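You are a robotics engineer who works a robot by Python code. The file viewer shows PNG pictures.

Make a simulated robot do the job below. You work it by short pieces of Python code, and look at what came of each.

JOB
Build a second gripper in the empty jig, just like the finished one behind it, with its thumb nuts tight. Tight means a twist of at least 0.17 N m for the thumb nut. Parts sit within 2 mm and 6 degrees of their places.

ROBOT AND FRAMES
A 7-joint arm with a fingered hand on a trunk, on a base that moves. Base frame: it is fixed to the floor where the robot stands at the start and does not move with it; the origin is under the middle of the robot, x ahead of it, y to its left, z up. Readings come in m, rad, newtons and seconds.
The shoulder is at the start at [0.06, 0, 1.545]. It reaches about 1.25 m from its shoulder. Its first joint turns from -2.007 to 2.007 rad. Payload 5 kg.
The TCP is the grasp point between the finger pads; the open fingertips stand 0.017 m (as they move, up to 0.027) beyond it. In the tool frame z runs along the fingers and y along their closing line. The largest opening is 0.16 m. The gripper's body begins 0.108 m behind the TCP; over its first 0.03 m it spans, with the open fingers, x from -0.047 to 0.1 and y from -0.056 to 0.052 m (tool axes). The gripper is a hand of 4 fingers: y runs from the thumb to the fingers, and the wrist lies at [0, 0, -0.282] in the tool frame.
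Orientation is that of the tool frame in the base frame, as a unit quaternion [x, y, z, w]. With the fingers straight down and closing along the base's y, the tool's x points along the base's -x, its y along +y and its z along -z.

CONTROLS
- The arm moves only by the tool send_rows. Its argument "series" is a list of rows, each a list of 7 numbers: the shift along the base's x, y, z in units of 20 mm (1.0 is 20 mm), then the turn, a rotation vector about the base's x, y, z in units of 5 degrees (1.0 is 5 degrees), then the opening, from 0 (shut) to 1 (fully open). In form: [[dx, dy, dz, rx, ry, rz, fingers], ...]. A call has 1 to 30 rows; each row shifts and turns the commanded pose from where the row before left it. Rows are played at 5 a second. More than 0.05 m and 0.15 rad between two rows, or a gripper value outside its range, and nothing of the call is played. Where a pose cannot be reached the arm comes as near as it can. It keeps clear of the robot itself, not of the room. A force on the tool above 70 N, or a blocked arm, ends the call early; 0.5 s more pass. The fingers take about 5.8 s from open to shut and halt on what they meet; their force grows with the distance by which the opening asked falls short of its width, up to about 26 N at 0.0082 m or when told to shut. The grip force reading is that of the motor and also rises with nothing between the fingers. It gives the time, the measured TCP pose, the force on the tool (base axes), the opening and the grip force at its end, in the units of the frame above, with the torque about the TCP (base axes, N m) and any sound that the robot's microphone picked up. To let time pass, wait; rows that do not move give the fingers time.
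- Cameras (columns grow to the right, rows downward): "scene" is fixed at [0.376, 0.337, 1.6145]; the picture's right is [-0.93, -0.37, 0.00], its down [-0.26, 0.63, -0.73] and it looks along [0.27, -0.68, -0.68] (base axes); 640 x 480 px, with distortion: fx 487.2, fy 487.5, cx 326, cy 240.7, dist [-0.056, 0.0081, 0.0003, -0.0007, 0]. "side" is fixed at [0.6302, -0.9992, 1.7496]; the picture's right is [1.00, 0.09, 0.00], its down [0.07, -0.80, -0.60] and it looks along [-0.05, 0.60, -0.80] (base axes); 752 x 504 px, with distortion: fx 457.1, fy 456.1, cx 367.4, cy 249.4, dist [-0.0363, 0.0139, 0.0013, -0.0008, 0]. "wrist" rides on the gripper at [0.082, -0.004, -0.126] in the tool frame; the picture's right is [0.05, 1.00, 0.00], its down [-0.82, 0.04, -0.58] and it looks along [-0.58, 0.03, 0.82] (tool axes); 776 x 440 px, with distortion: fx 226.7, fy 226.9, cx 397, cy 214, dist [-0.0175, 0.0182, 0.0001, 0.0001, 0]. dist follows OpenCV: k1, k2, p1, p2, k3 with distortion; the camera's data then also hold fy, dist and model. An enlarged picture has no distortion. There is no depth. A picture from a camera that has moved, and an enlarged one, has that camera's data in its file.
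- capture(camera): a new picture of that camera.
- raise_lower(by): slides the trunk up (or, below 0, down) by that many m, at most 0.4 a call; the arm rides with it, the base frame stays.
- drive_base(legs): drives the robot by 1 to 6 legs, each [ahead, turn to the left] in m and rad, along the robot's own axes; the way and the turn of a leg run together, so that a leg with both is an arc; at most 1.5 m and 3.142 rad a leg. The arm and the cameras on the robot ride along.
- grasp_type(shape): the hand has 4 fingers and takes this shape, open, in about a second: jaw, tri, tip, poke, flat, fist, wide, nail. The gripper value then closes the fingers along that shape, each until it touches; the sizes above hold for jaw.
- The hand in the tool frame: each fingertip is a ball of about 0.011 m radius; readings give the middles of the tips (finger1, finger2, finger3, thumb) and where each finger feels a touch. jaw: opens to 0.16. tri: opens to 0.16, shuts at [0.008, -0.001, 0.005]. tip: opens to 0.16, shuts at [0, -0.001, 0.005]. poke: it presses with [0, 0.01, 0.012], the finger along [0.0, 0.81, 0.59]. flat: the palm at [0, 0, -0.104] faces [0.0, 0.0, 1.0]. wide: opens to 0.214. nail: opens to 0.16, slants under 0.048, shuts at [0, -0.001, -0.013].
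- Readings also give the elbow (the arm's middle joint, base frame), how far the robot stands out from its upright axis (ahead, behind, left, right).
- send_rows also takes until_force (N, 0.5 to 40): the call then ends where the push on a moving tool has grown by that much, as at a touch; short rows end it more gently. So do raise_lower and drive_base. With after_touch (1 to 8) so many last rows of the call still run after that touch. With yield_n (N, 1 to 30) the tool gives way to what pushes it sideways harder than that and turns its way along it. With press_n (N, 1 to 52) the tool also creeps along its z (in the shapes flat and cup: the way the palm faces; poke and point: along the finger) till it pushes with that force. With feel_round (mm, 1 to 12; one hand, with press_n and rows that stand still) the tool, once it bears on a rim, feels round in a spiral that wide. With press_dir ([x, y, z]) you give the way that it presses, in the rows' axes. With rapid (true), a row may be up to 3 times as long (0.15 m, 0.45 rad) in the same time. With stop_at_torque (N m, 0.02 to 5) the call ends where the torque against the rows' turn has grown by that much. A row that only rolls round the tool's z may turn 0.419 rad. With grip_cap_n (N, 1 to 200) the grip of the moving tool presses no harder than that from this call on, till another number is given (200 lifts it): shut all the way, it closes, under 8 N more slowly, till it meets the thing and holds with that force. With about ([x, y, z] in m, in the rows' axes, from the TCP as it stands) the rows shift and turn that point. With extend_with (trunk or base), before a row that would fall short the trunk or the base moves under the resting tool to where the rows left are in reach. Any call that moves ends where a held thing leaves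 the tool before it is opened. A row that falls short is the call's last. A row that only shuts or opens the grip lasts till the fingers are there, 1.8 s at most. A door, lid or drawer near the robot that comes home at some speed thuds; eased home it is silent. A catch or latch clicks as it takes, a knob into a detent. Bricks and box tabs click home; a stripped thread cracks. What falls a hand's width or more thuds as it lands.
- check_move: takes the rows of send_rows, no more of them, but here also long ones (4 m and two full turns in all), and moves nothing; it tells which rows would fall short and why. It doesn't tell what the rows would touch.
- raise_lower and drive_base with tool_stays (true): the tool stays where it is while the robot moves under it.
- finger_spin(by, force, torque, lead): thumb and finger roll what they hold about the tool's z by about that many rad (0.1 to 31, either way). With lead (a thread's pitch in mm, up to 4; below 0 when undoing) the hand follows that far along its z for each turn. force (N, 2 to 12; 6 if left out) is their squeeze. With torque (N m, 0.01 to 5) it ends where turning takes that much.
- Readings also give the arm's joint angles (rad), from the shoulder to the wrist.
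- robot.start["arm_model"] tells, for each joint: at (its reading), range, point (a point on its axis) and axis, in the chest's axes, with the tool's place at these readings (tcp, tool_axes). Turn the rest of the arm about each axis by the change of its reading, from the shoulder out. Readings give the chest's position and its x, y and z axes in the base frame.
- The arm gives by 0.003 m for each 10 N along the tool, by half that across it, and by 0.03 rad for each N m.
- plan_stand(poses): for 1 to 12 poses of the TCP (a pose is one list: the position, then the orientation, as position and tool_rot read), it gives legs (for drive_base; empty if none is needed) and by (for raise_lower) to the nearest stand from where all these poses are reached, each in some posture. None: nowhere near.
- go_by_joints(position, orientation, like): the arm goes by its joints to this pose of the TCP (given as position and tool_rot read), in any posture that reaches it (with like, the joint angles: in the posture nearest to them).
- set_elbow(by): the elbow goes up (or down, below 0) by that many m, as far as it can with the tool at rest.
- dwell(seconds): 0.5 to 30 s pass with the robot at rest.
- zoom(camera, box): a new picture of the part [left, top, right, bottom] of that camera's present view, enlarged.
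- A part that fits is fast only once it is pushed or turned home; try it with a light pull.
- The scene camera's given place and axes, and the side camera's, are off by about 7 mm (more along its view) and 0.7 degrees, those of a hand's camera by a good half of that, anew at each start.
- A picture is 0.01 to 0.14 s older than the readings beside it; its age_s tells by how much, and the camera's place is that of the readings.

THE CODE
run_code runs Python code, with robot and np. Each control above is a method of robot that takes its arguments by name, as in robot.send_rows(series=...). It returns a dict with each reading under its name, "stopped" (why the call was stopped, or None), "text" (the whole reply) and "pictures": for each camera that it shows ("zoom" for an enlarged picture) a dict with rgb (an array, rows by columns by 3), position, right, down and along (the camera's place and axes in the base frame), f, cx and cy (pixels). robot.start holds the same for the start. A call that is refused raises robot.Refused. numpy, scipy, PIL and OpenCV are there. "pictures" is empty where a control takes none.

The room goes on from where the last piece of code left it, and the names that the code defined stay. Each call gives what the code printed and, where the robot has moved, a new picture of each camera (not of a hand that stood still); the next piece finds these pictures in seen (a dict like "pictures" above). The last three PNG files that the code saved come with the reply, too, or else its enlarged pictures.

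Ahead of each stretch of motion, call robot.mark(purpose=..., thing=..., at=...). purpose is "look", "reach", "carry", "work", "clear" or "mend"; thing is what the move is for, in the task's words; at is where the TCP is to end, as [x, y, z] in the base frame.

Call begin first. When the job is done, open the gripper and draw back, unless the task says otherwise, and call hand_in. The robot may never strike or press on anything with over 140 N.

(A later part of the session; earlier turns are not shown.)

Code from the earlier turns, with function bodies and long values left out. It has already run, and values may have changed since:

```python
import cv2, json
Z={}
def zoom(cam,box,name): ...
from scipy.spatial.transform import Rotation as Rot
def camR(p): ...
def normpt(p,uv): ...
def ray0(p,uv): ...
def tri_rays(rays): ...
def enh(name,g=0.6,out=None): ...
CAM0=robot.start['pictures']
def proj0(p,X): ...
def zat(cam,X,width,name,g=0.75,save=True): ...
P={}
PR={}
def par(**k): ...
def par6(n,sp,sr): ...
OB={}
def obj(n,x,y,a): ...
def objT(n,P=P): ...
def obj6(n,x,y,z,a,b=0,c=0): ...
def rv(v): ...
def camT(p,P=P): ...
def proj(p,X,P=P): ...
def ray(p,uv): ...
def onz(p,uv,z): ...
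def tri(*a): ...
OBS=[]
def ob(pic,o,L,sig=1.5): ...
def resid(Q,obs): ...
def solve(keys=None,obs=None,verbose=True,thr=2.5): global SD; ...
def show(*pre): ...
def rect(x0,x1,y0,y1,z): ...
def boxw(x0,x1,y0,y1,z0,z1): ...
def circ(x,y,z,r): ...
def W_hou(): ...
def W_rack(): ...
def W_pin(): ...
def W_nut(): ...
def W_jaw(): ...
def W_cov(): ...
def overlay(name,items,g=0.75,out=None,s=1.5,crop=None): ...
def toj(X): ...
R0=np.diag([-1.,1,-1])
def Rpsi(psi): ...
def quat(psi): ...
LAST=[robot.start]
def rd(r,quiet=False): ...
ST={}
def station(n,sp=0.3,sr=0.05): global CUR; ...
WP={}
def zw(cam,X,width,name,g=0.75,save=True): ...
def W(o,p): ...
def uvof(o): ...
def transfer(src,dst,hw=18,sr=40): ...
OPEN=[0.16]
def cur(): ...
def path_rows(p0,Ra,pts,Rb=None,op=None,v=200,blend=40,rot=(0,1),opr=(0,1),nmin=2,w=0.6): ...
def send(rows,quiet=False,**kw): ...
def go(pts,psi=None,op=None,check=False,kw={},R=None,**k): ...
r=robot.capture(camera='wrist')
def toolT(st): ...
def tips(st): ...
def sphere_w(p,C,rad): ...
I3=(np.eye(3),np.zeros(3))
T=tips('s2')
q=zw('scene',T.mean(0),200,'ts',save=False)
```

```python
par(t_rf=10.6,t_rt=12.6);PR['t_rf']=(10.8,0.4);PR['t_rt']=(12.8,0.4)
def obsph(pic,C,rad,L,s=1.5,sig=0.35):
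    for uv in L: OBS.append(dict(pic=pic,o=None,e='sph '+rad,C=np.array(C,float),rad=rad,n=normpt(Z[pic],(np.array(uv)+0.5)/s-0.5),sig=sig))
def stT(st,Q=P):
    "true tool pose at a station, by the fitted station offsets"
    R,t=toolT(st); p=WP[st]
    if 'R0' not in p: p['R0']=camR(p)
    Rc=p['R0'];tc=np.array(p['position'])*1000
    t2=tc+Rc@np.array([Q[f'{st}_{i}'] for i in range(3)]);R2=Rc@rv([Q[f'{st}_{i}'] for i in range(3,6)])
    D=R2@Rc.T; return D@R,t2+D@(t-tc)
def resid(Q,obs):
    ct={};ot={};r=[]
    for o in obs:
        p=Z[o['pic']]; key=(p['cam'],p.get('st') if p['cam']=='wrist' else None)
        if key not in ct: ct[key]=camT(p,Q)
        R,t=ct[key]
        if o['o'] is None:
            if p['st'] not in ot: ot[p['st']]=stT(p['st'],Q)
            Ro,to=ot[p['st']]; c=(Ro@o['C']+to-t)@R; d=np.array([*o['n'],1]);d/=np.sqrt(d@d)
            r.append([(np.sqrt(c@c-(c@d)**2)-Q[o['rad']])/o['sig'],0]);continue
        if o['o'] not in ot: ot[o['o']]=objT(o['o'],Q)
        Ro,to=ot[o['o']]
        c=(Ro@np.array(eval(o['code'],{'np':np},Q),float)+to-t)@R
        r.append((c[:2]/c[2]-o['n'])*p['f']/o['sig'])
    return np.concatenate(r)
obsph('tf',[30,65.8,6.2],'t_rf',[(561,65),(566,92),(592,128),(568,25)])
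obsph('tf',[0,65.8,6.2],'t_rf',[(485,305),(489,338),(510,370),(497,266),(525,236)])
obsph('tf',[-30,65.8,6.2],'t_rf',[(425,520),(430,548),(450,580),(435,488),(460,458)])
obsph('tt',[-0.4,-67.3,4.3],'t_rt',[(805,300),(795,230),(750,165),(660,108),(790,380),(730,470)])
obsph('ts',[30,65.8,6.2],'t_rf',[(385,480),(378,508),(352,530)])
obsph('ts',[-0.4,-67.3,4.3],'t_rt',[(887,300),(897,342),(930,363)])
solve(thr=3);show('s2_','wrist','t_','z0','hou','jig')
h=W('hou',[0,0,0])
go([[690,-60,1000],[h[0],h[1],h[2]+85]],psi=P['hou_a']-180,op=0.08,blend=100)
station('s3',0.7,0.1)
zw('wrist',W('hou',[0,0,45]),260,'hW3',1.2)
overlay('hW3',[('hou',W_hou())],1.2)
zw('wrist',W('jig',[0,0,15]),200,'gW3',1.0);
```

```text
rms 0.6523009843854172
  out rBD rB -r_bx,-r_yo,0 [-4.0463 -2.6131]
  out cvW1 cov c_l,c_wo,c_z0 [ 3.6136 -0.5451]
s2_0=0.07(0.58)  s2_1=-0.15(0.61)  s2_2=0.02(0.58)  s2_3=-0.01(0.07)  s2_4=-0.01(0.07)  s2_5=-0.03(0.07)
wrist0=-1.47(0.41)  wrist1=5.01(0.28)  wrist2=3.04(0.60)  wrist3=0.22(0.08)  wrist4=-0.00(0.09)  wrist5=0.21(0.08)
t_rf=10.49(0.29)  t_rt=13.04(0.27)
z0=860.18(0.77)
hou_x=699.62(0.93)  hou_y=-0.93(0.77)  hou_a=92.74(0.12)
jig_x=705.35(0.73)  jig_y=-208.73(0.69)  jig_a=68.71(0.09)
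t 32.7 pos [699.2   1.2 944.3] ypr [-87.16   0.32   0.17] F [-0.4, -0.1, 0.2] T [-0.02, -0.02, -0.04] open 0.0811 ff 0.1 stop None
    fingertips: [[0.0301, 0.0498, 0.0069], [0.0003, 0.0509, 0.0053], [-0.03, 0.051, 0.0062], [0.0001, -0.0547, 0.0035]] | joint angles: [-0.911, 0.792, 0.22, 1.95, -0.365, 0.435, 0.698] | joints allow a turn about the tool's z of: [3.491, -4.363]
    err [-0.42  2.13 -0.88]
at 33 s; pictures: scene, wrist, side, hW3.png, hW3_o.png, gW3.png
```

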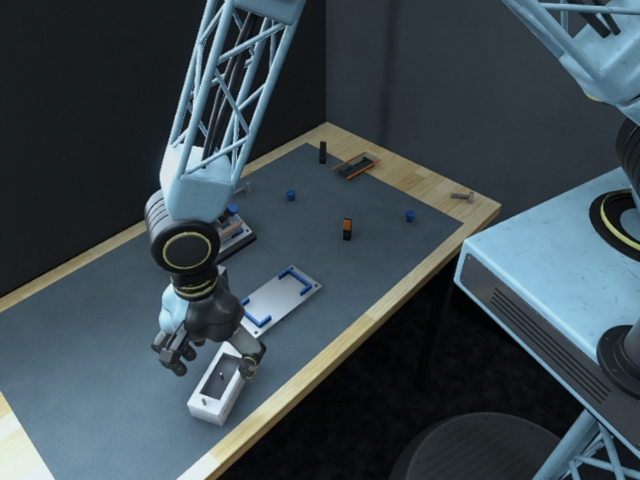

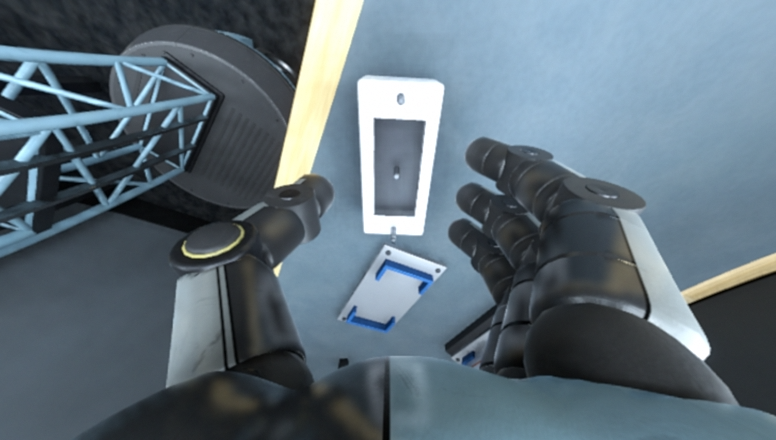

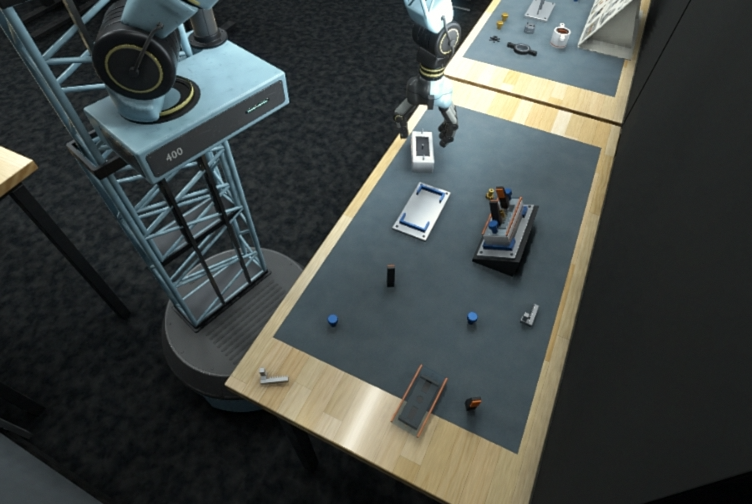

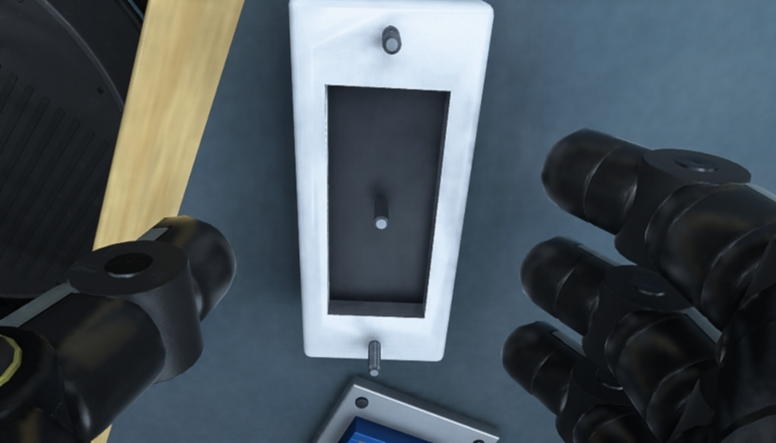

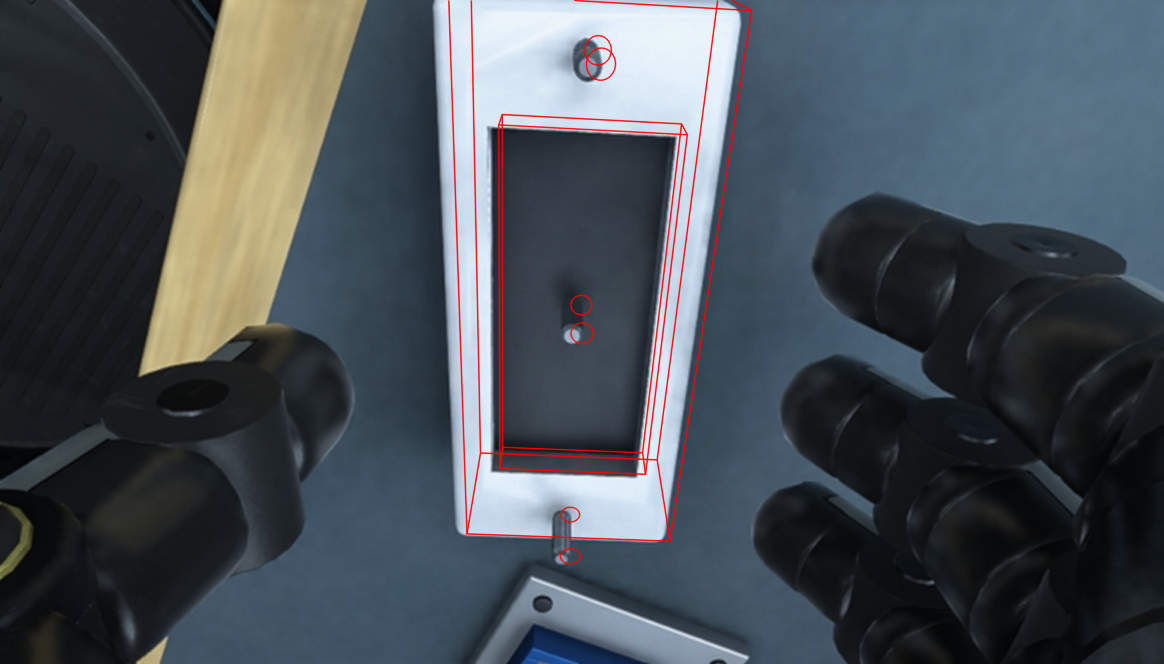

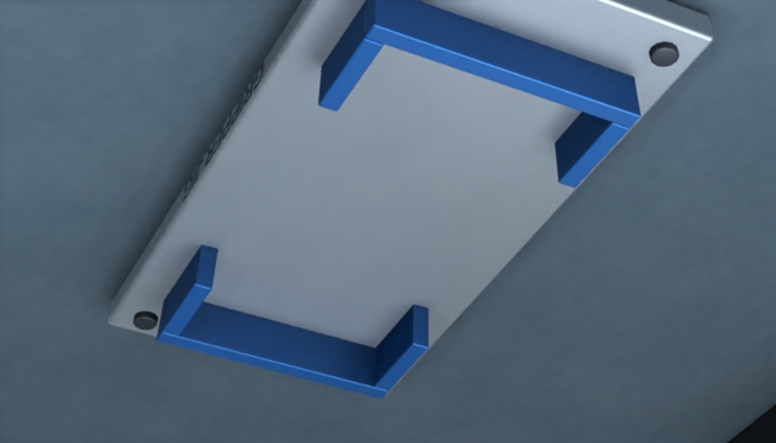

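```python
ob('hW3','hou',[('h_st,0,h_sz',(391.5,44)),('0,0,h_pz',(381,223.5)),('-h_st,0,h_sz',(374,372.5)),('h_px,h_py,h_z',(325,84.5)),('h_px,-h_py,h_z',(450.5,91)),('-h_px,-h_py,h_z',(424.5,318)),('-h_px,h_py,h_z',(327.5,314))],0.8)
ob('gW3','jig',[('g_sx,-g_sy,g_sz',(664.5,55.5)),('-g_sx,g_sy,g_sz',(145,322.5)),('g_ix,g_iy,g_z1',(384,45)),('g_ix,-g_iy,g_z1',(612,122)),('g_ex,g_iy,g_z1',(337,111)),('g_ex,-g_iy-g_t,g_z1',(576,188)),('-g_ix-g_t,-g_iy-g_t,g_z1',(383,398)),('-g_ix-g_t,g_iy+g_t,g_z1',(156,341))],1.2)
for s in ['s1','s2','s3']:
    for i in range(6): PR[f'{s}_{i}']=(0,1.2 if i<3 else 0.15)
solve(thr=3);show('s0_','s1_','s2_','s3_','wrist','t_','z0','hou','jig')
def ypr(R): return Rot.from_matrix(R@R0.T).as_euler('ZYX',degrees=True)
R,t=stT('s3');print(t,ypr(R),t-cur()[0])
for s in ['s1','s2']: print(stT(s)[1]-toolT(s)[1])
```

```text
rms 0.6428943296899057
  out rBD rB -r_bx,-r_yo,0 [-4.0498 -2.6092]
  out cvW1 cov c_l,c_wo,c_z0 [ 3.6162 -0.5474]
s0_0=0.50(0.98)  s0_1=0.49(0.92)  s0_2=-2.06(0.92)  s0_3=0.15(0.10)  s0_4=0.09(0.09)  s0_5=0.08(0.08)
s1_0=-0.44(0.92)  s1_1=0.17(0.87)  s1_2=-0.47(0.86)  s1_3=0.07(0.09)  s1_4=0.02(0.09)  s1_5=0.10(0.08)
s2_0=-0.49(0.76)  s2_1=-0.24(0.77)  s2_2=-0.35(0.74)  s2_3=0.01(0.09)  s2_4=-0.01(0.09)  s2_5=-0.04(0.08)
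s3_0=1.03(0.92)  s3_1=-0.47(0.84)  s3_2=0.22(0.78)  s3_3=0.01(0.10)  s3_4=0.07(0.10)  s3_5=0.02(0.10)
wrist0=-1.56(0.43)  wrist1=4.94(0.30)  wrist2=3.02(0.61)  wrist3=0.20(0.09)  wrist4=0.03(0.10)  wrist5=0.18(0.08)
t_rf=10.48(0.29)  t_rt=13.03(0.27)
z0=860.51(0.91)
hou_x=698.72(0.97)  hou_y=-1.02(0.83)  hou_a=92.81(0.12)
jig_x=704.61(0.82)  jig_y=-208.76(0.80)  jig_a=68.76(0.10)
[700.3909   1.6148 943.8344] [-87.1365   0.3376   0.2407] [ 1.1909  0.4148 -0.4656]
[-0.2575 -0.4003  0.3827]
[-0.6676  0.0345  0.1425]
at 33 s; pictures: none, as the robot has not moved
```

```python
OFF=[stT('s3')[1]-toolT('s3')[1]]
def gow(pts,**k): return go([np.array(p,float)-OFF[0] for p in pts],**k)
def grip(op,cap=None,n=2,**kw):
    if cap is not None: kw['grip_cap_n']=cap
    return send([[0,0,0,0,0,0,op/0.16]]*n,**kw)
gow([W('hou',[0,0,33])],psi=P['hou_a']-180,op=0.072,v=80)
grip(0.04,cap=20)
station('s4',1.2,0.15)
zw('wrist',W('hou',[8,0,45]),330,'hW4',1.2,save=False)
overlay('hW4',[('hou',W_hou())],1.2)
```

```text
t 34.2 pos [697.2  -2.2 893. ] ypr [-86.92  -0.16  -0.  ] F [0.5, 0.1, 0.1] T [-0.04, 0.06, -0.01] open 0.0729 ff 0.0 stop None
    fingertips: [[0.0298, 0.0474, 0.0056], [0.0002, 0.0467, 0.0065], [-0.0304, 0.0466, 0.0057], [-0.0009, -0.0493, 0.0041]] | joint angles: [-0.948, 0.876, 0.171, 1.934, -0.384, 0.365, 0.717] | joints allow a turn about the tool's z of: [3.491, -4.363]
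    err [-0.33 -0.77 -0.98]
t 36.0 pos [696.6  -2.7 893.2] ypr [-86.92  -0.16  -0.  ] F [0.1, 0.0, 0.7] T [0.03, -0.01, 0.0] open 0.0539 ff 20.1 stop None
    mean force: [0.07, 0.05, -0.02] | fingertips: [[0.0299, 0.0381, 0.0065], [-0.0008, 0.0383, 0.0066], [-0.0296, 0.0372, 0.0056], [-0.0002, -0.038, 0.0024]] | touch: [[0.0305, 0.0307, 0.0057], [0.0005, 0.0289, 0.0055], [-0.0298, 0.0289, 0.0063], [-0.0002, -0.0285, 0.0033]] | joint angles: [-0.949, 0.874, 0.169, 1.937, -0.386, 0.361, 0.717] | joints allow a turn about the tool's z of: [3.491, -4.363]
at 36 s; pictures: scene, wrist, side, hW4_o.png
```

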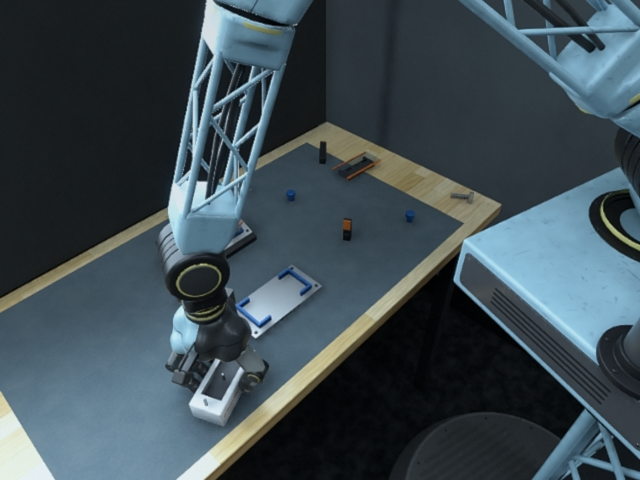

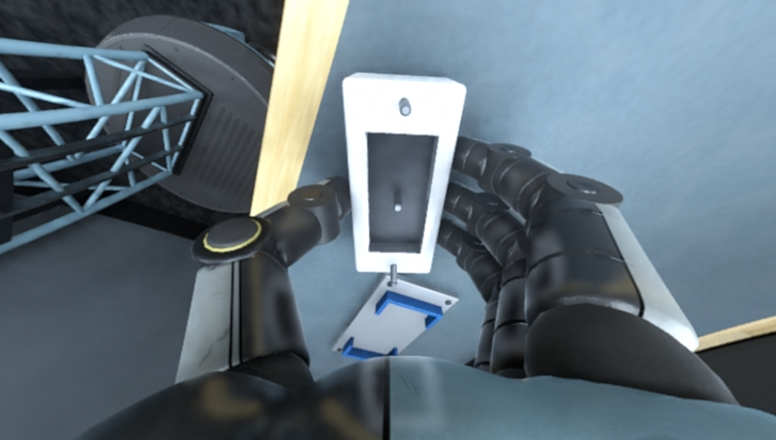

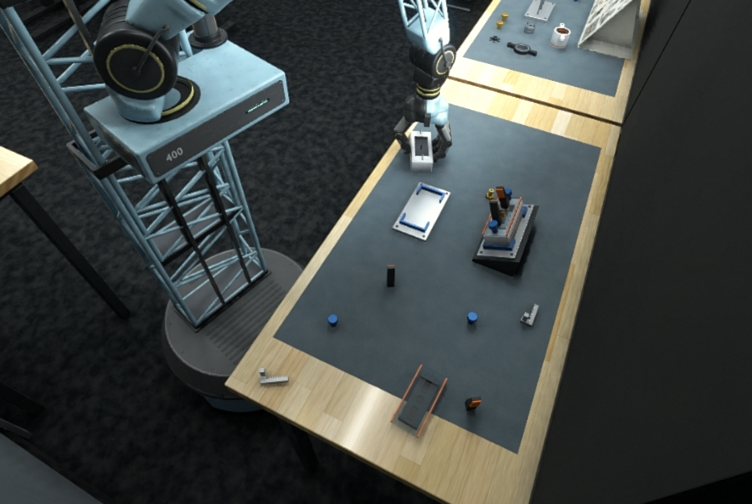

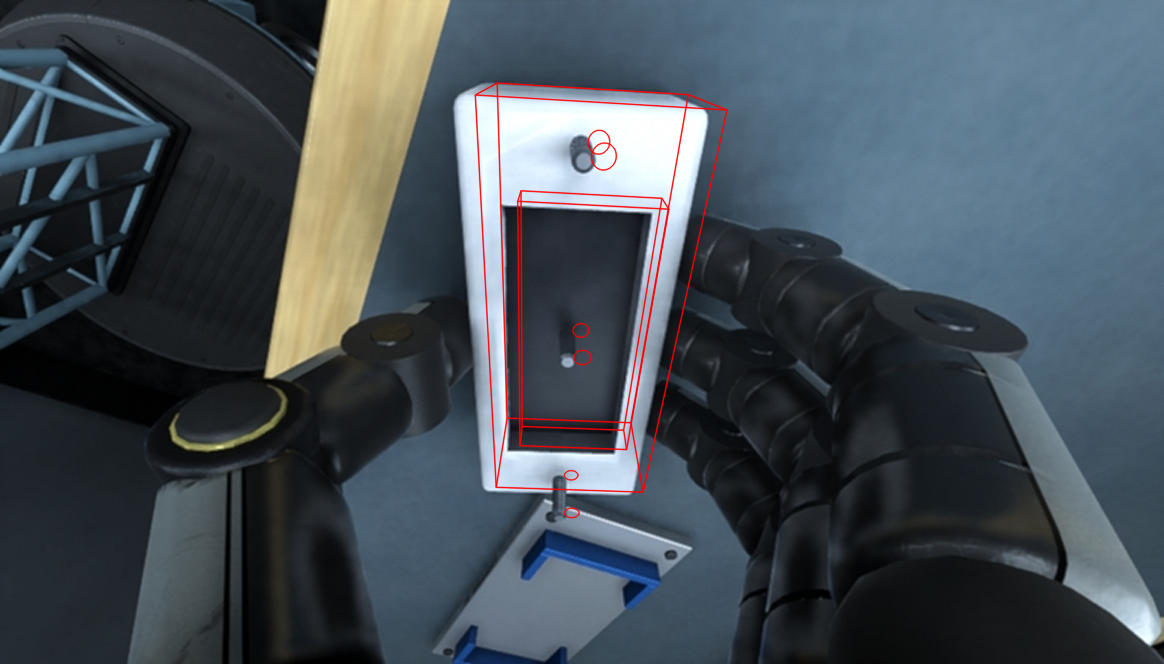

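```python
def tipw(name,st):
    R,t=stT(st);T=np.array(ST[st]['fingertips'])*1000@R.T+t
    return (I3,[sphere_w(Z[name],x,r) for x,r in zip(T,[10.5,10.5,10.5,13])])
overlay('hW3',[('hou',W_hou()),tipw('hW3','s3')],0.7)
zw('side',W('hou',[0,0,35]),200,'hD4',save=False);overlay('hD4',[('hou',W_hou()),tipw('hD4','s4')],0.7)
zw('scene',W('hou',[0,0,35]),200,'hS4',save=False);overlay('hS4',[('hou',W_hou()),tipw('hS4','s4')],0.7)
for s in ['s1','s2','s3','s4']:
    R,t=toolT(s);print(s,(np.array(WP[s]['position'])*1000-t)@R,(camR(WP[s]).T@R).round(4).ravel())
```

```text
s1 [  80.8539   -4.4298 -124.2516] [ 0.0527  0.9986 -0.0012 -0.8159  0.0424 -0.5767 -0.5758  0.0314  0.817 ]
s2 [  82.9376   -2.639  -125.024 ] [ 0.0508  0.9987 -0.     -0.8155  0.0415 -0.5772 -0.5765  0.0293  0.8166]
s3 [  81.4311   -4.3374 -124.8603] [ 0.051   0.9987  0.0014 -0.816   0.0425 -0.5764 -0.5758  0.0283  0.8171]
s4 [  80.9228   -4.8512 -125.5289] [ 0.0492  0.9988  0.     -0.8148  0.0401 -0.5783 -0.5776  0.0284  0.8158]
at 36 s; pictures: hW3_o.png, hD4_o.png, hS4_o.png
```

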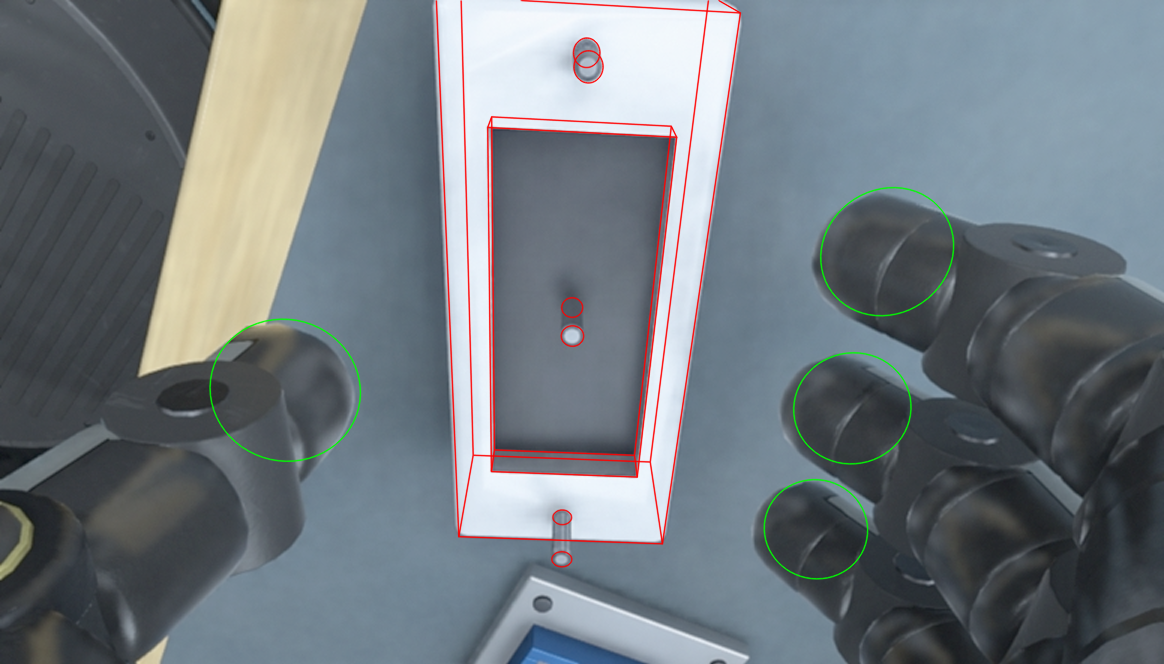

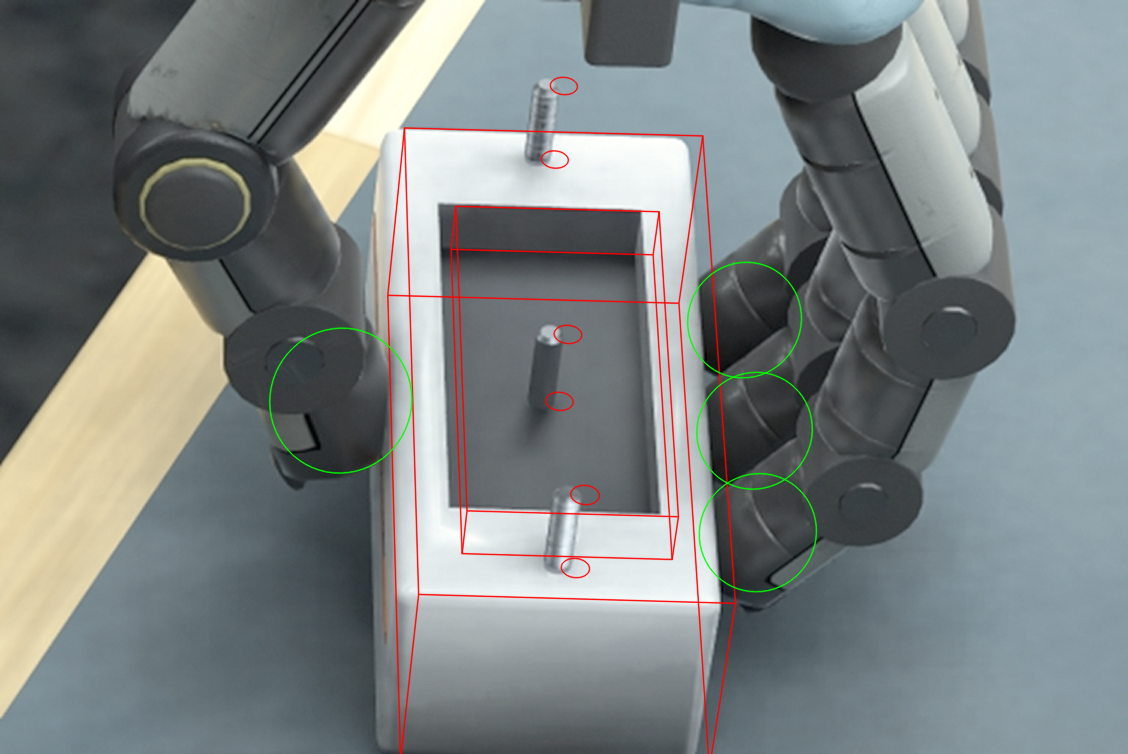

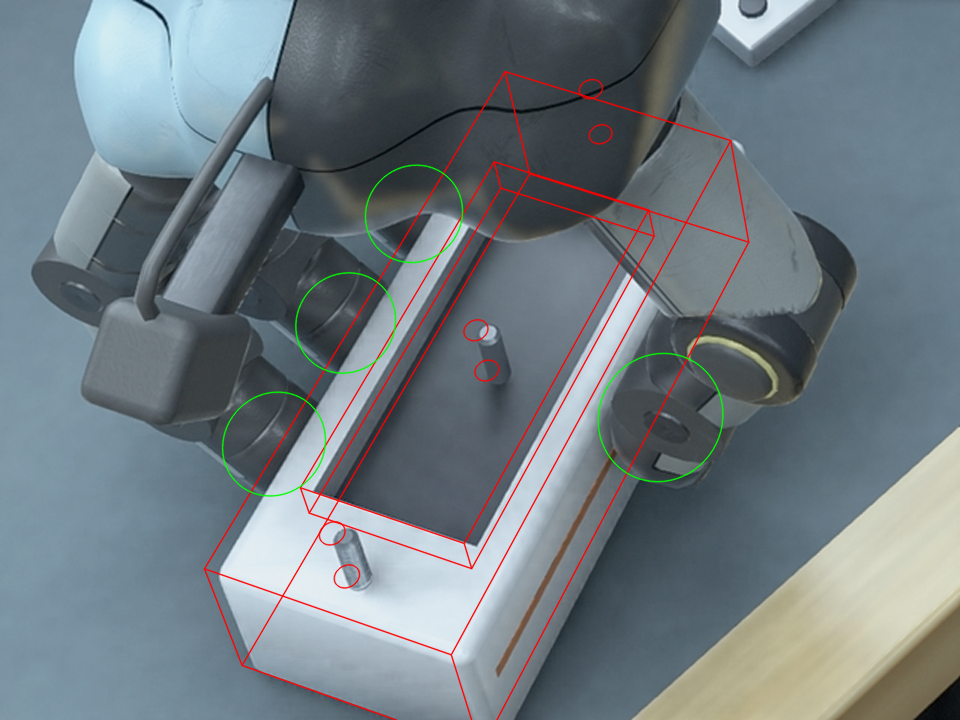

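```python
HE_t=np.array([81.7,-4.25,-125.6]);HE_R=R0.T@camR(CAM0['wrist'])
def stT(st,Q=P):
    p=WP[st]
    if 'R0' not in p: p['R0']=camR(p)
    Rc=p['R0'];tc=np.array(p['position'])*1000
    t2=tc+Rc@np.array([Q[f'{st}_{i}'] for i in range(3)]);R2=Rc@rv([Q[f'{st}_{i}'] for i in range(3,6)])
    R=R2@HE_R.T; return R,t2-R@HE_t
obsph('hW3',[30,50.6,6.1],'t_rf',[(812,262),(820,292),(842,314),(822,228),(846,204)])
obsph('hW3',[0,50.6,6.1],'t_rf',[(780,408),(787,433),(806,451),(790,380),(812,362)])
obsph('hW3',[-30,50.6,6.1],'t_rf',[(753,528),(759,551),(776,570),(764,502),(785,486)])
obsph('hW3',[0,-54.2,3.9],'t_rt',[(354,395),(346,362),(322,338),(345,428),(325,452)])
for o in OBS:
    if o['pic']=='hW3' and o['o'] is None: o['sig']=0.5
solve(thr=3);show('s0_','s1_','s2_','s3_','wrist','t_','z0','hou','jig')
g=W('jig',[0,0,8+33])
robot.mark(purpose='carry',thing='housing',at=list(g/1000))
p,_=cur()
OFF[0]=np.array([0.5,0,0])
gow([p+[0,0,50],g+[1,0,45],g+[1,0,22]],psi=P['jig_a']-180,blend=30,v=130)
station('s5',1.2,0.15)
zw('wrist',W('jig',[8,0,60]),330,'hW5',1.2)
zw('side',W('jig',[0,0,45]),260,'hD5',1.2)
zw('scene',W('jig',[0,0,45]),220,'hS5',1.0);
```

```text
rms 0.6358719161749032
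  out rBD rB -r_bx,-r_yo,0 [-4.0618 -2.6019]
  out cvW1 cov c_l,c_wo,c_z0 [ 3.615 -0.55 ]
s0_0=0.95(0.97)  s0_1=0.96(0.94)  s0_2=-1.76(0.91)  s0_3=0.13(0.10)  s0_4=0.08(0.09)  s0_5=0.08(0.08)
s1_0=-0.03(0.90)  s1_1=0.67(0.89)  s1_2=-0.15(0.84)  s1_3=0.04(0.09)  s1_4=0.01(0.09)  s1_5=0.09(0.08)
s2_0=-1.01(0.77)  s2_1=0.07(0.77)  s2_2=-0.17(0.73)  s2_3=-0.01(0.09)  s2_4=-0.03(0.09)  s2_5=-0.05(0.08)
s3_0=0.53(0.89)  s3_1=-0.48(0.84)  s3_2=0.25(0.78)  s3_3=-0.01(0.10)  s3_4=0.06(0.10)  s3_5=0.01(0.10)
wrist0=0.21(0.40)  wrist1=3.66(0.28)  wrist2=2.77(0.54)  wrist3=0.23(0.09)  wrist4=-0.03(0.10)  wrist5=0.29(0.08)
t_rf=10.39(0.24)  t_rt=13.02(0.25)
z0=859.86(0.88)
hou_x=699.67(0.92)  hou_y=0.26(0.82)  hou_a=92.68(0.12)
jig_x=705.10(0.80)  jig_y=-207.57(0.79)  jig_a=68.63(0.09)
t 39.8 pos [ 703.3 -207.2  922.9] ypr [-111.51   -0.25   -0.03] F [0.6, 0.5, -3.3] T [-0.02, 0.03, -0.01] open 0.0537 ff 19.8 stop None
    fingertips: [[0.0299, 0.0381, 0.0065], [-0.0008, 0.0383, 0.0066], [-0.0296, 0.0372, 0.0056], [-0.0002, -0.038, 0.0024]] | touch: [[0.0294, 0.0301, 0.0057], [0.0004, 0.0293, 0.0068], [-0.03, 0.0283, 0.0061], [-0.0004, -0.0289, 0.0036]] | joint angles: [-0.651, 0.773, 0.108, 2.07, -0.262, 0.311, 0.702] | joints allow a turn about the tool's z of: [3.491, -4.538]
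    err [-2.3   0.37  0.04]
at 40 s; pictures: scene, wrist, side, hW5.png, hD5.png, hS5.png
```

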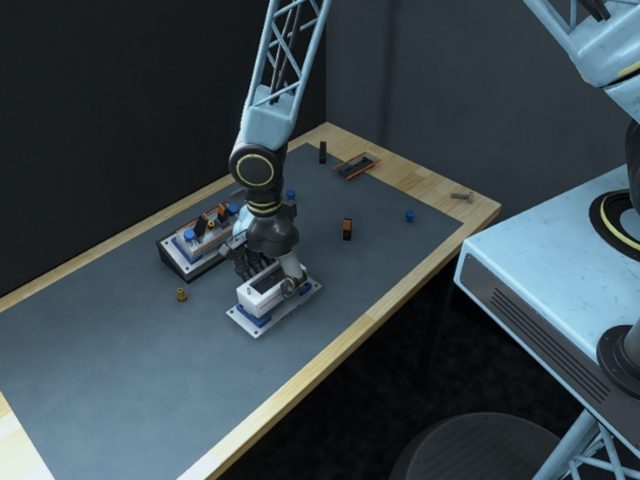

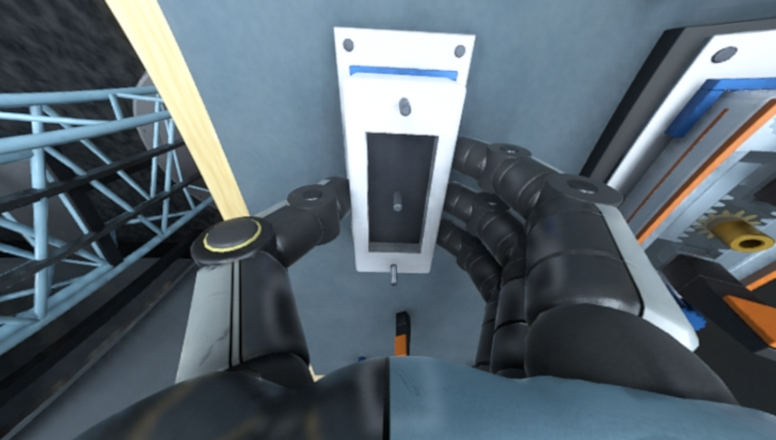

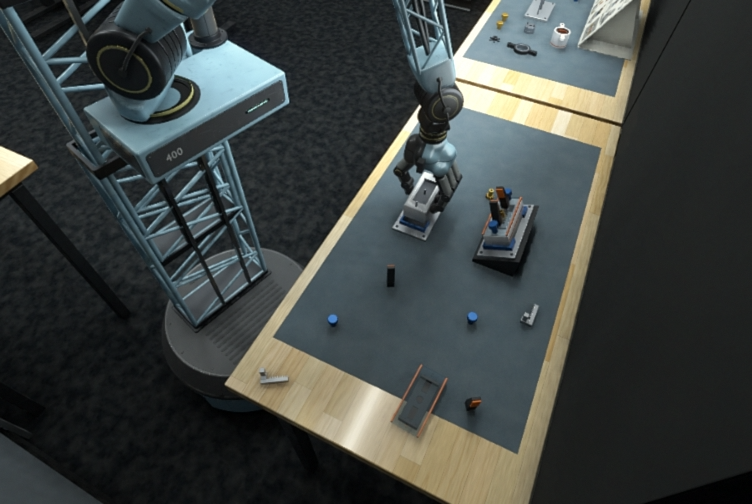

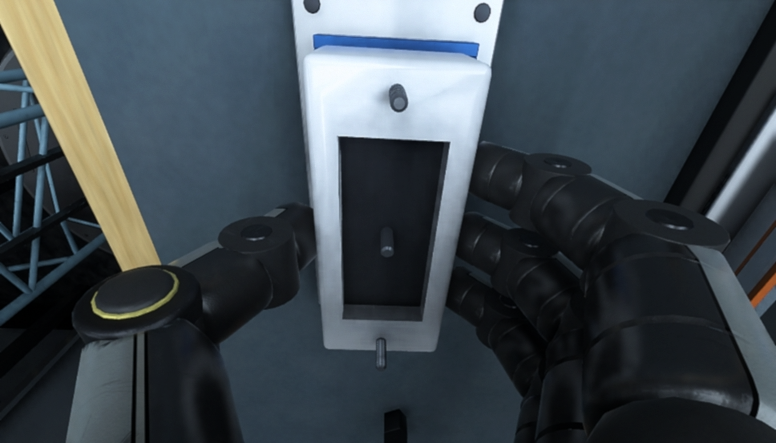

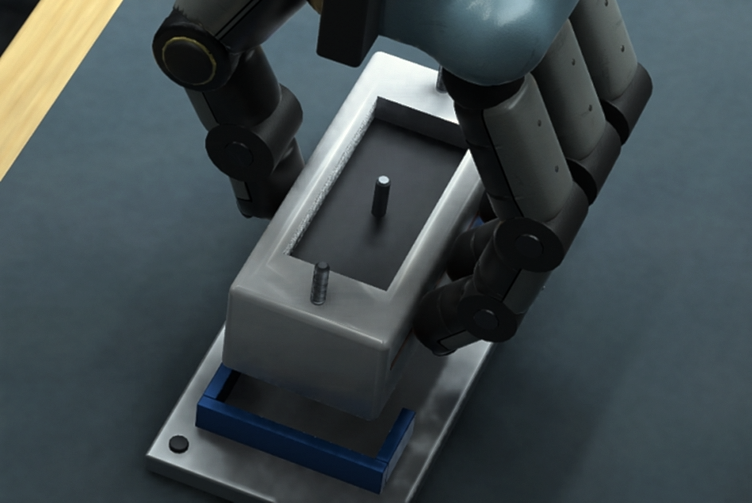

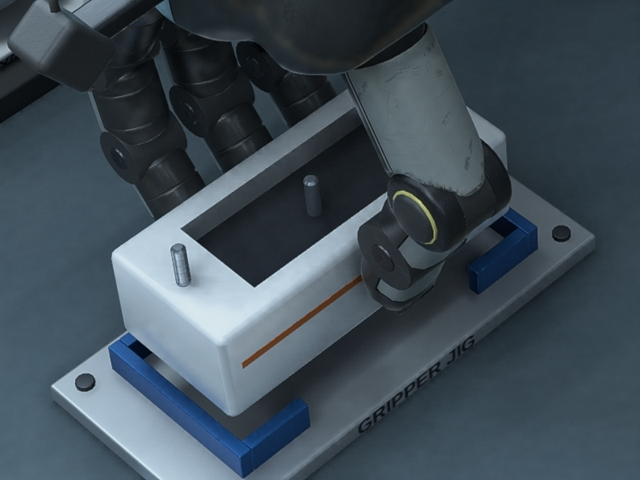

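```python
def keys6(n): return [n+'_'+k for k in 'xyzabc']
def stk(s): return [f'{s}_{i}' for i in range(6)]
def rel(o,ref='jig'):
    R,t=objT(o) if isinstance(o,str) else o;Rr,tr=objT(ref)
    return ((t-tr)@Rr).round(2),Rot.from_matrix(Rr.T@R).as_euler('ZYX',degrees=True).round(2)
def inhand(o,st):
    R,t=objT(o);Rt,tt=stT(st); return Rt.T@R,(t-tt)@Rt
n0=len(OBS)
obj6('h5',*W('jig',[0,0,30]),68.6)
ob('hW5','h5',[('h_st,0,h_sz',(399.5,103)),('0,0,h_pz',(388,252)),('-h_st,0,h_sz',(381,366)),('h_px,h_py,h_z',(338,136)),('h_px,-h_py,h_z',(450,142)),('-h_px,-h_py,h_z',(422,321.5)),('-h_px,h_py,h_z',(343,319))],0.8)
ob('hW5','jig',[('g_sx,g_sy,g_sz',(311.5,4)),('g_sx,-g_sy,g_sz',(483,13)),('g_ix+g_t,g_iy+g_t,g_z1',(313,34)),('g_ix+g_t,-g_iy-g_t,g_z1',(479.5,43))],0.8)
ob('hD5','h5',[('-h_st,0,h_sz',(322,265)),('0,0,h_pz',(383.5,180)),('h_px,h_py,h_z',(377,96)),('-h_px,-h_py,h_z',(386,291)),('-h_px,h_py,h_z',(288,253.5))],0.8)
ob('hS5','h5',[('h_st,0,h_sz',(178,248)),('0,0,h_pz',(310.5,179.5)),('h_px,h_py,h_z',(254,288)),('h_px,-h_py,h_z',(181,228))],0.8)
solve(keys6('h5')+stk('s5'),OBS[n0:]);print(rel('h5'),rel(stT('s5')));show('s5_','h5');print(stT('s5')[1]-cur()[0],ypr(stT('s5')[0]))
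zw('wrist',W('fin',[0,0,50]),170,'fW5',0.8);
```

```text
rms 1.3770237645923278
  out hW5 h5 -h_st,0,h_sz [0.0289 2.3565]
  out hD5 h5 -h_px,h_py,h_z [-5.6067 -0.1255]
(array([ 2.76,  1.18, 31.83]), array([-0.44,  0.22, -0.  ])) (array([ 0.18,  1.79, 63.85]), array([ -0.17,   0.18, 179.94]))
s5_0=-0.92(0.35)  s5_1=0.44(0.36)  s5_2=0.24(0.36)  s5_3=-0.14(0.12)  s5_4=-0.01(0.13)  s5_5=0.08(0.10)
h5_x=705.01(0.31)  h5_y=-204.57(0.27)  h5_z=891.69(0.14)  h5_a=68.19(0.12)  h5_b=0.22(0.22)  h5_c=-0.00(0.39)
[0.1965 0.452  0.8186] [-111.538    -0.1785    0.0557]
at 40 s; pictures: fW5.png
```

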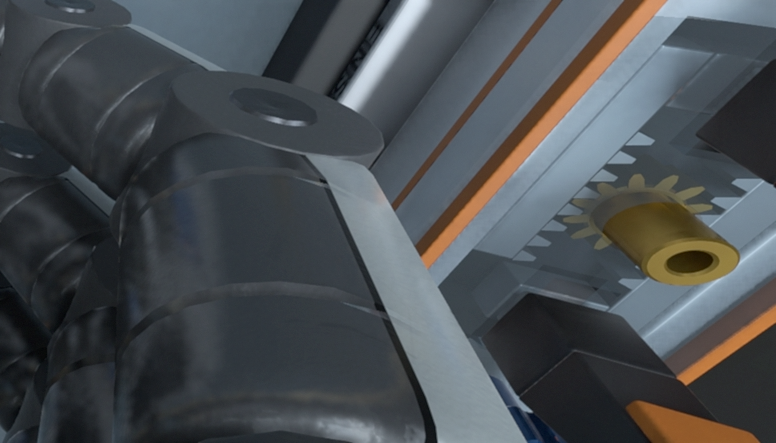

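```python
OBS[:]=[o for o in OBS if not(o['pic']=='hD5' and o['e']=='-h_px,h_py,h_z')]
solve(keys6('h5')+stk('s5'),OBS[n0:]);print(rel('h5'))
def jT(x,y,z,a=0,ref='jig'):
    R,t=objT(ref); return R@Rot.from_euler('z',a,degrees=True).as_matrix(),R@np.array([x,y,z],float)+t
def bring(o,st,T,via=None,dorot=True,**k):
    "move the hand so that held part o (measured at station st, the present one) comes to pose T"
    R,t=objT(o);Rt,tt=stT(st);D=T[0]@R.T if dorot else np.eye(3)
    d=T[1]+D@(tt-t)-tt; p,Rc=cur()
    pts=[p+d] if via is None else [p+d+np.array(v) for v in via]+[p+d]
    print('shift',d.round(2),'turn',np.degrees(Rot.from_matrix(D).as_rotvec()).round(2))
    return go(pts,R=D@Rc,**k)
def setT(n,R,t):
    a,b,c=Rot.from_matrix(R).as_euler('ZYX',degrees=True);OB[n]='free'
    P.update({n+'_x':t[0],n+'_y':t[1],n+'_z':t[2],n+'_a':a,n+'_b':b,n+'_c':c})
def transfer2(src,dst,mp={},hw=12,sr=22,thr=0.8):
    out=[]
    for o in [o for o in OBS if o['pic']==src and o['o'] is not None]:
        on=mp.get(o['o'],o['o']); loc=eval(o['code'],{'np':np},P)
        X=W(o['o'],loc);X2=W(on,loc); uv=uvof(o)
        S=np.array([uv,uv+[10,0],uv+[0,10]]); D=np.array([proj(Z[dst],onz(src,s,X[2])+X2-X)[0] for s in S])
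        Hh,Ww=Z[dst]['rgb'].shape[:2]
        if not(5<D[0][0]<Ww-5 and 5<D[0][1]<Hh-5 and hw/2<uv[1]<Hh-hw/2): continue
        A=cv2.getAffineTransform((D-D[0]+hw).astype(np.float32),S.astype(np.float32))
        T=cv2.warpAffine(Z[src]['rgb'],A,(2*hw+1,2*hw+1),flags=cv2.INTER_LINEAR|cv2.WARP_INVERSE_MAP,borderMode=cv2.BORDER_REPLICATE)
        I=cv2.getRectSubPix(Z[dst]['rgb'],(2*(hw+sr)+1,)*2,tuple(map(float,D[0])))
        m=cv2.matchTemplate(I,T,cv2.TM_CCOEFF_NORMED);_,v,_,(x,y)=cv2.minMaxLoc(m)
        if 0<x<2*sr and 0<y<2*sr and v>thr:
            dx=0.5*(m[y,x-1]-m[y,x+1])/(m[y,x-1]-2*m[y,x]+m[y,x+1]);dy=0.5*(m[y-1,x]-m[y+1,x])/(m[y-1,x]-2*m[y,x]+m[y+1,x])
            d=np.array([x+dx-sr,y+dy-sr]); ob(dst,on,[(o['e'],D[0]+d)],o['sig']); out.append(d)
    print(' ',dst,len(out),np.median(out,0) if out else None)
def retrack(o,st,o2,st2,views,ref='jig',**k):
    Rh,th=inhand(o,st); station(st2,1.2,0.15)
    for i in range(6): P[f'{st2}_{i}']=P[f'{st}_{i}']
    Rt,tt=stT(st2); setT(o2,Rt@Rh,tt+Rt@th); n=len(OBS)
    for src,cam,X,w in views:
        zw(cam,X,w,cam+'_'+st2,save=False); transfer2(src,cam+'_'+st2,{o:o2},**k)
    solve(keys6(o2)+stk(st2),OBS[n:]); print(o2,rel(o2,ref),'sd',[round(SD[q],2) for q in keys6(o2)],'\n tool',rel(stT(st2),ref),'off',(stT(st2)[1]-cur()[0]).round(2))
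bring('h5','s5',jT(0,0,22.5),v=25)
retrack('h5','s5','h6','s6',[('hW5','wrist',W('jig',[12,0,55]),330),('hD5','side',W('jig',[0,0,45]),260),('hS5','scene',W('jig',[0,0,45]),220)])
overlay('side_s6',[('h6',W_hou())],1.0)
```

```text
rms 0.8174682203584019
  out hW5 h5 -h_st,0,h_sz [-0.0231  2.3653]
(array([ 2.72,  1.37, 31.83]), array([-0.52,  0.24,  0.14]))
shift [ 0.18 -3.15 -9.34] turn [ 0.17 -0.22  0.52]
t 40.7 pos [ 704.3 -208.8  915.3] ypr [-110.87    0.38   -0.15] F [0.0, 0.0, -3.1] T [-0.01, 0.01, 0.0] open 0.0537 ff 20.8 stop None
    fingertips: [[0.0299, 0.0381, 0.0065], [-0.0008, 0.0383, 0.0066], [-0.0296, 0.0372, 0.0056], [-0.0002, -0.038, 0.0024]] | touch: [[0.0307, 0.0303, 0.006], [0.0006, 0.0294, 0.006], [-0.0303, 0.0285, 0.0064], [-0.0008, -0.0289, 0.0041]] | joint angles: [-0.634, 0.792, 0.117, 2.066, -0.265, 0.293, 0.684] | joints allow a turn about the tool's z of: [3.665, -4.538]
    err [0.82 1.55 1.74]
  wrist_s6 10 [0.005 0.06 ]
  side_s6 4 [ 3.0523 -7.482 ]
  scene_s6 4 [-6.0499  2.4121]
rms 0.7172320072923336
  out wrist_s6 h6 -h_st,0,h_sz [-0.0339  2.0269]
h6 (array([ 1.2 , -0.14, 22.41]), array([ 0.04, -0.25,  0.36])) sd [np.float64(0.36), np.float64(0.26), np.float64(0.15), np.float64(0.12), np.float64(0.23), np.float64(0.43)] 
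 tool (array([-1.71,  0.18, 54.23]), array([   0.4 ,   -0.41, -179.95])) off [ 0.01 -0.29 -1.21]
at 41 s; pictures: scene, wrist, side, side_s6_o.png
```

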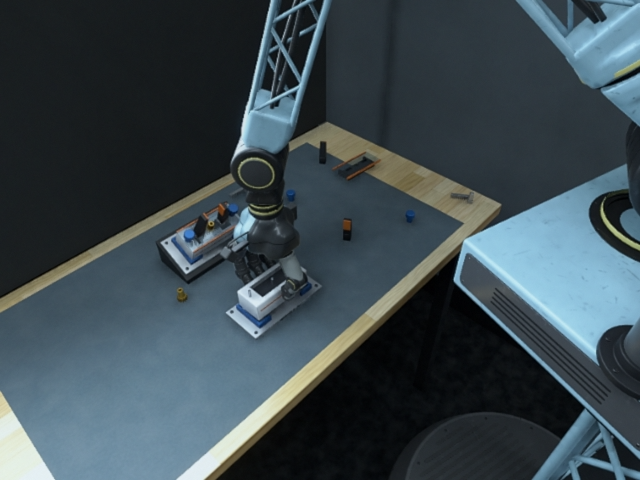

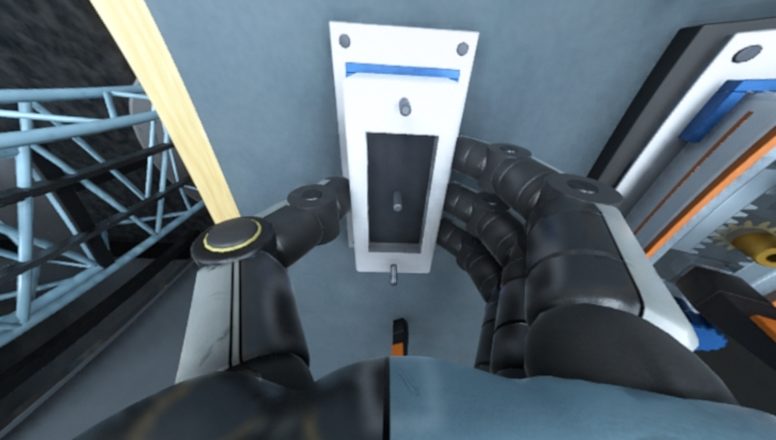

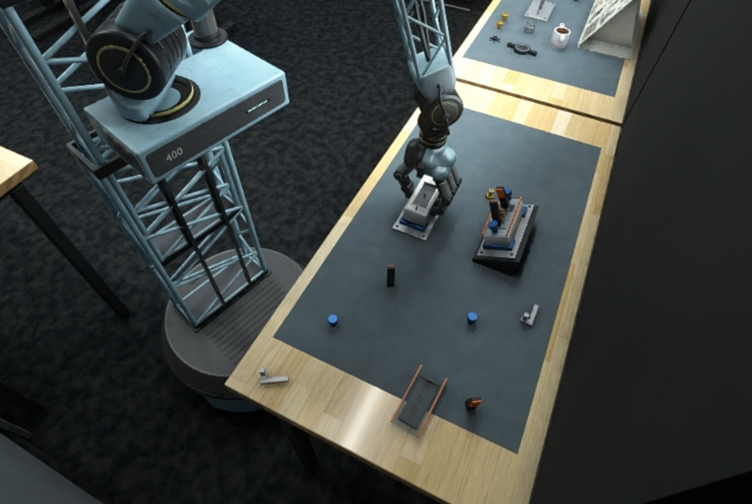

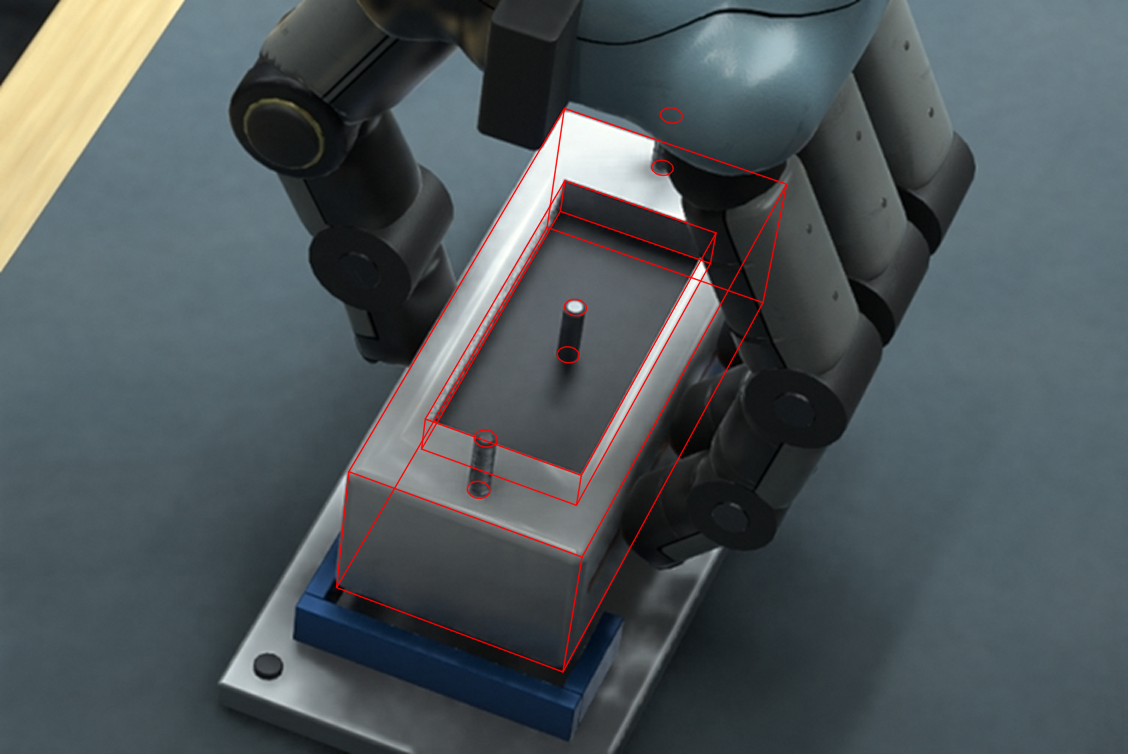

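```python
def jv(x,y,z): return objT('jig')[0]@np.array([x,y,z],float)
def rows_rel(d,n,rz=0,op=None):
    op=OPEN[0] if op is None else op
    return [[*map(float,np.array(d)/20/n),0,0,rz/5/n,op/0.16]]*n
r=send(rows_rel(jv(-1.2,0.1,-0.8),1)+rows_rel([0,0,-16],7),until_force=6)
retrack('h6','s6','h7','s7',[('wrist_s6','wrist',W('jig',[12,0,45]),330),('side_s6','side',W('jig',[0,0,45]),260),('scene_s6','scene',W('jig',[0,0,45]),220)])
```

```text
t 43.1 pos [ 704.6 -212.   900. ] ypr [-111.03    0.35    0.1 ] F [-0.9, 0.2, -0.7] T [-0.06, -0.02, -0.05] open 0.0537 ff 19.6 stop stopped in row 8: the force on the tool changed by as much as was asked; the commanded pose now lies on the row's line, as far along as the tool got
    fingertips: [[0.0299, 0.0381, 0.0065], [-0.0001, 0.0371, 0.0059], [-0.0296, 0.0372, 0.0056], [-0.0002, -0.0373, 0.0038]] | touch: [[0.0295, 0.0289, 0.0064], [0.0002, 0.0296, 0.0056], [-0.0304, 0.0289, 0.0059], [-0.0002, -0.0288, 0.0039]] | joint angles: [-0.644, 0.819, 0.103, 2.061, -0.267, 0.271, 0.688] | joints allow a turn about the tool's z of: [3.665, -4.538] | stopped in row 8: the force on the tool changed by as much as was asked; the commanded pose now lies on the row's line, as far along as the tool got
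  wrist_s7 10 [-0.2493 -0.3322]
  side_s7 4 [-4.0975  4.7976]
  scene_s7 4 [5.44   1.1777]
rms 0.7465404774437849
h7 (array([-0.58, -0.59,  8.2 ]), array([-0.1 ,  0.27,  0.03])) sd [np.float64(0.36), np.float64(0.28), np.float64(0.16), np.float64(0.12), np.float64(0.23), np.float64(0.44)] 
 tool (array([-3.1 , -0.21, 40.22]), array([  0.32,  -0.25, 179.97])) off [-0.44  1.47  0.08]
at 43 s; pictures: scene, wrist, side, 120_zoom.png, 121_zoom.png, 122_zoom.png
```

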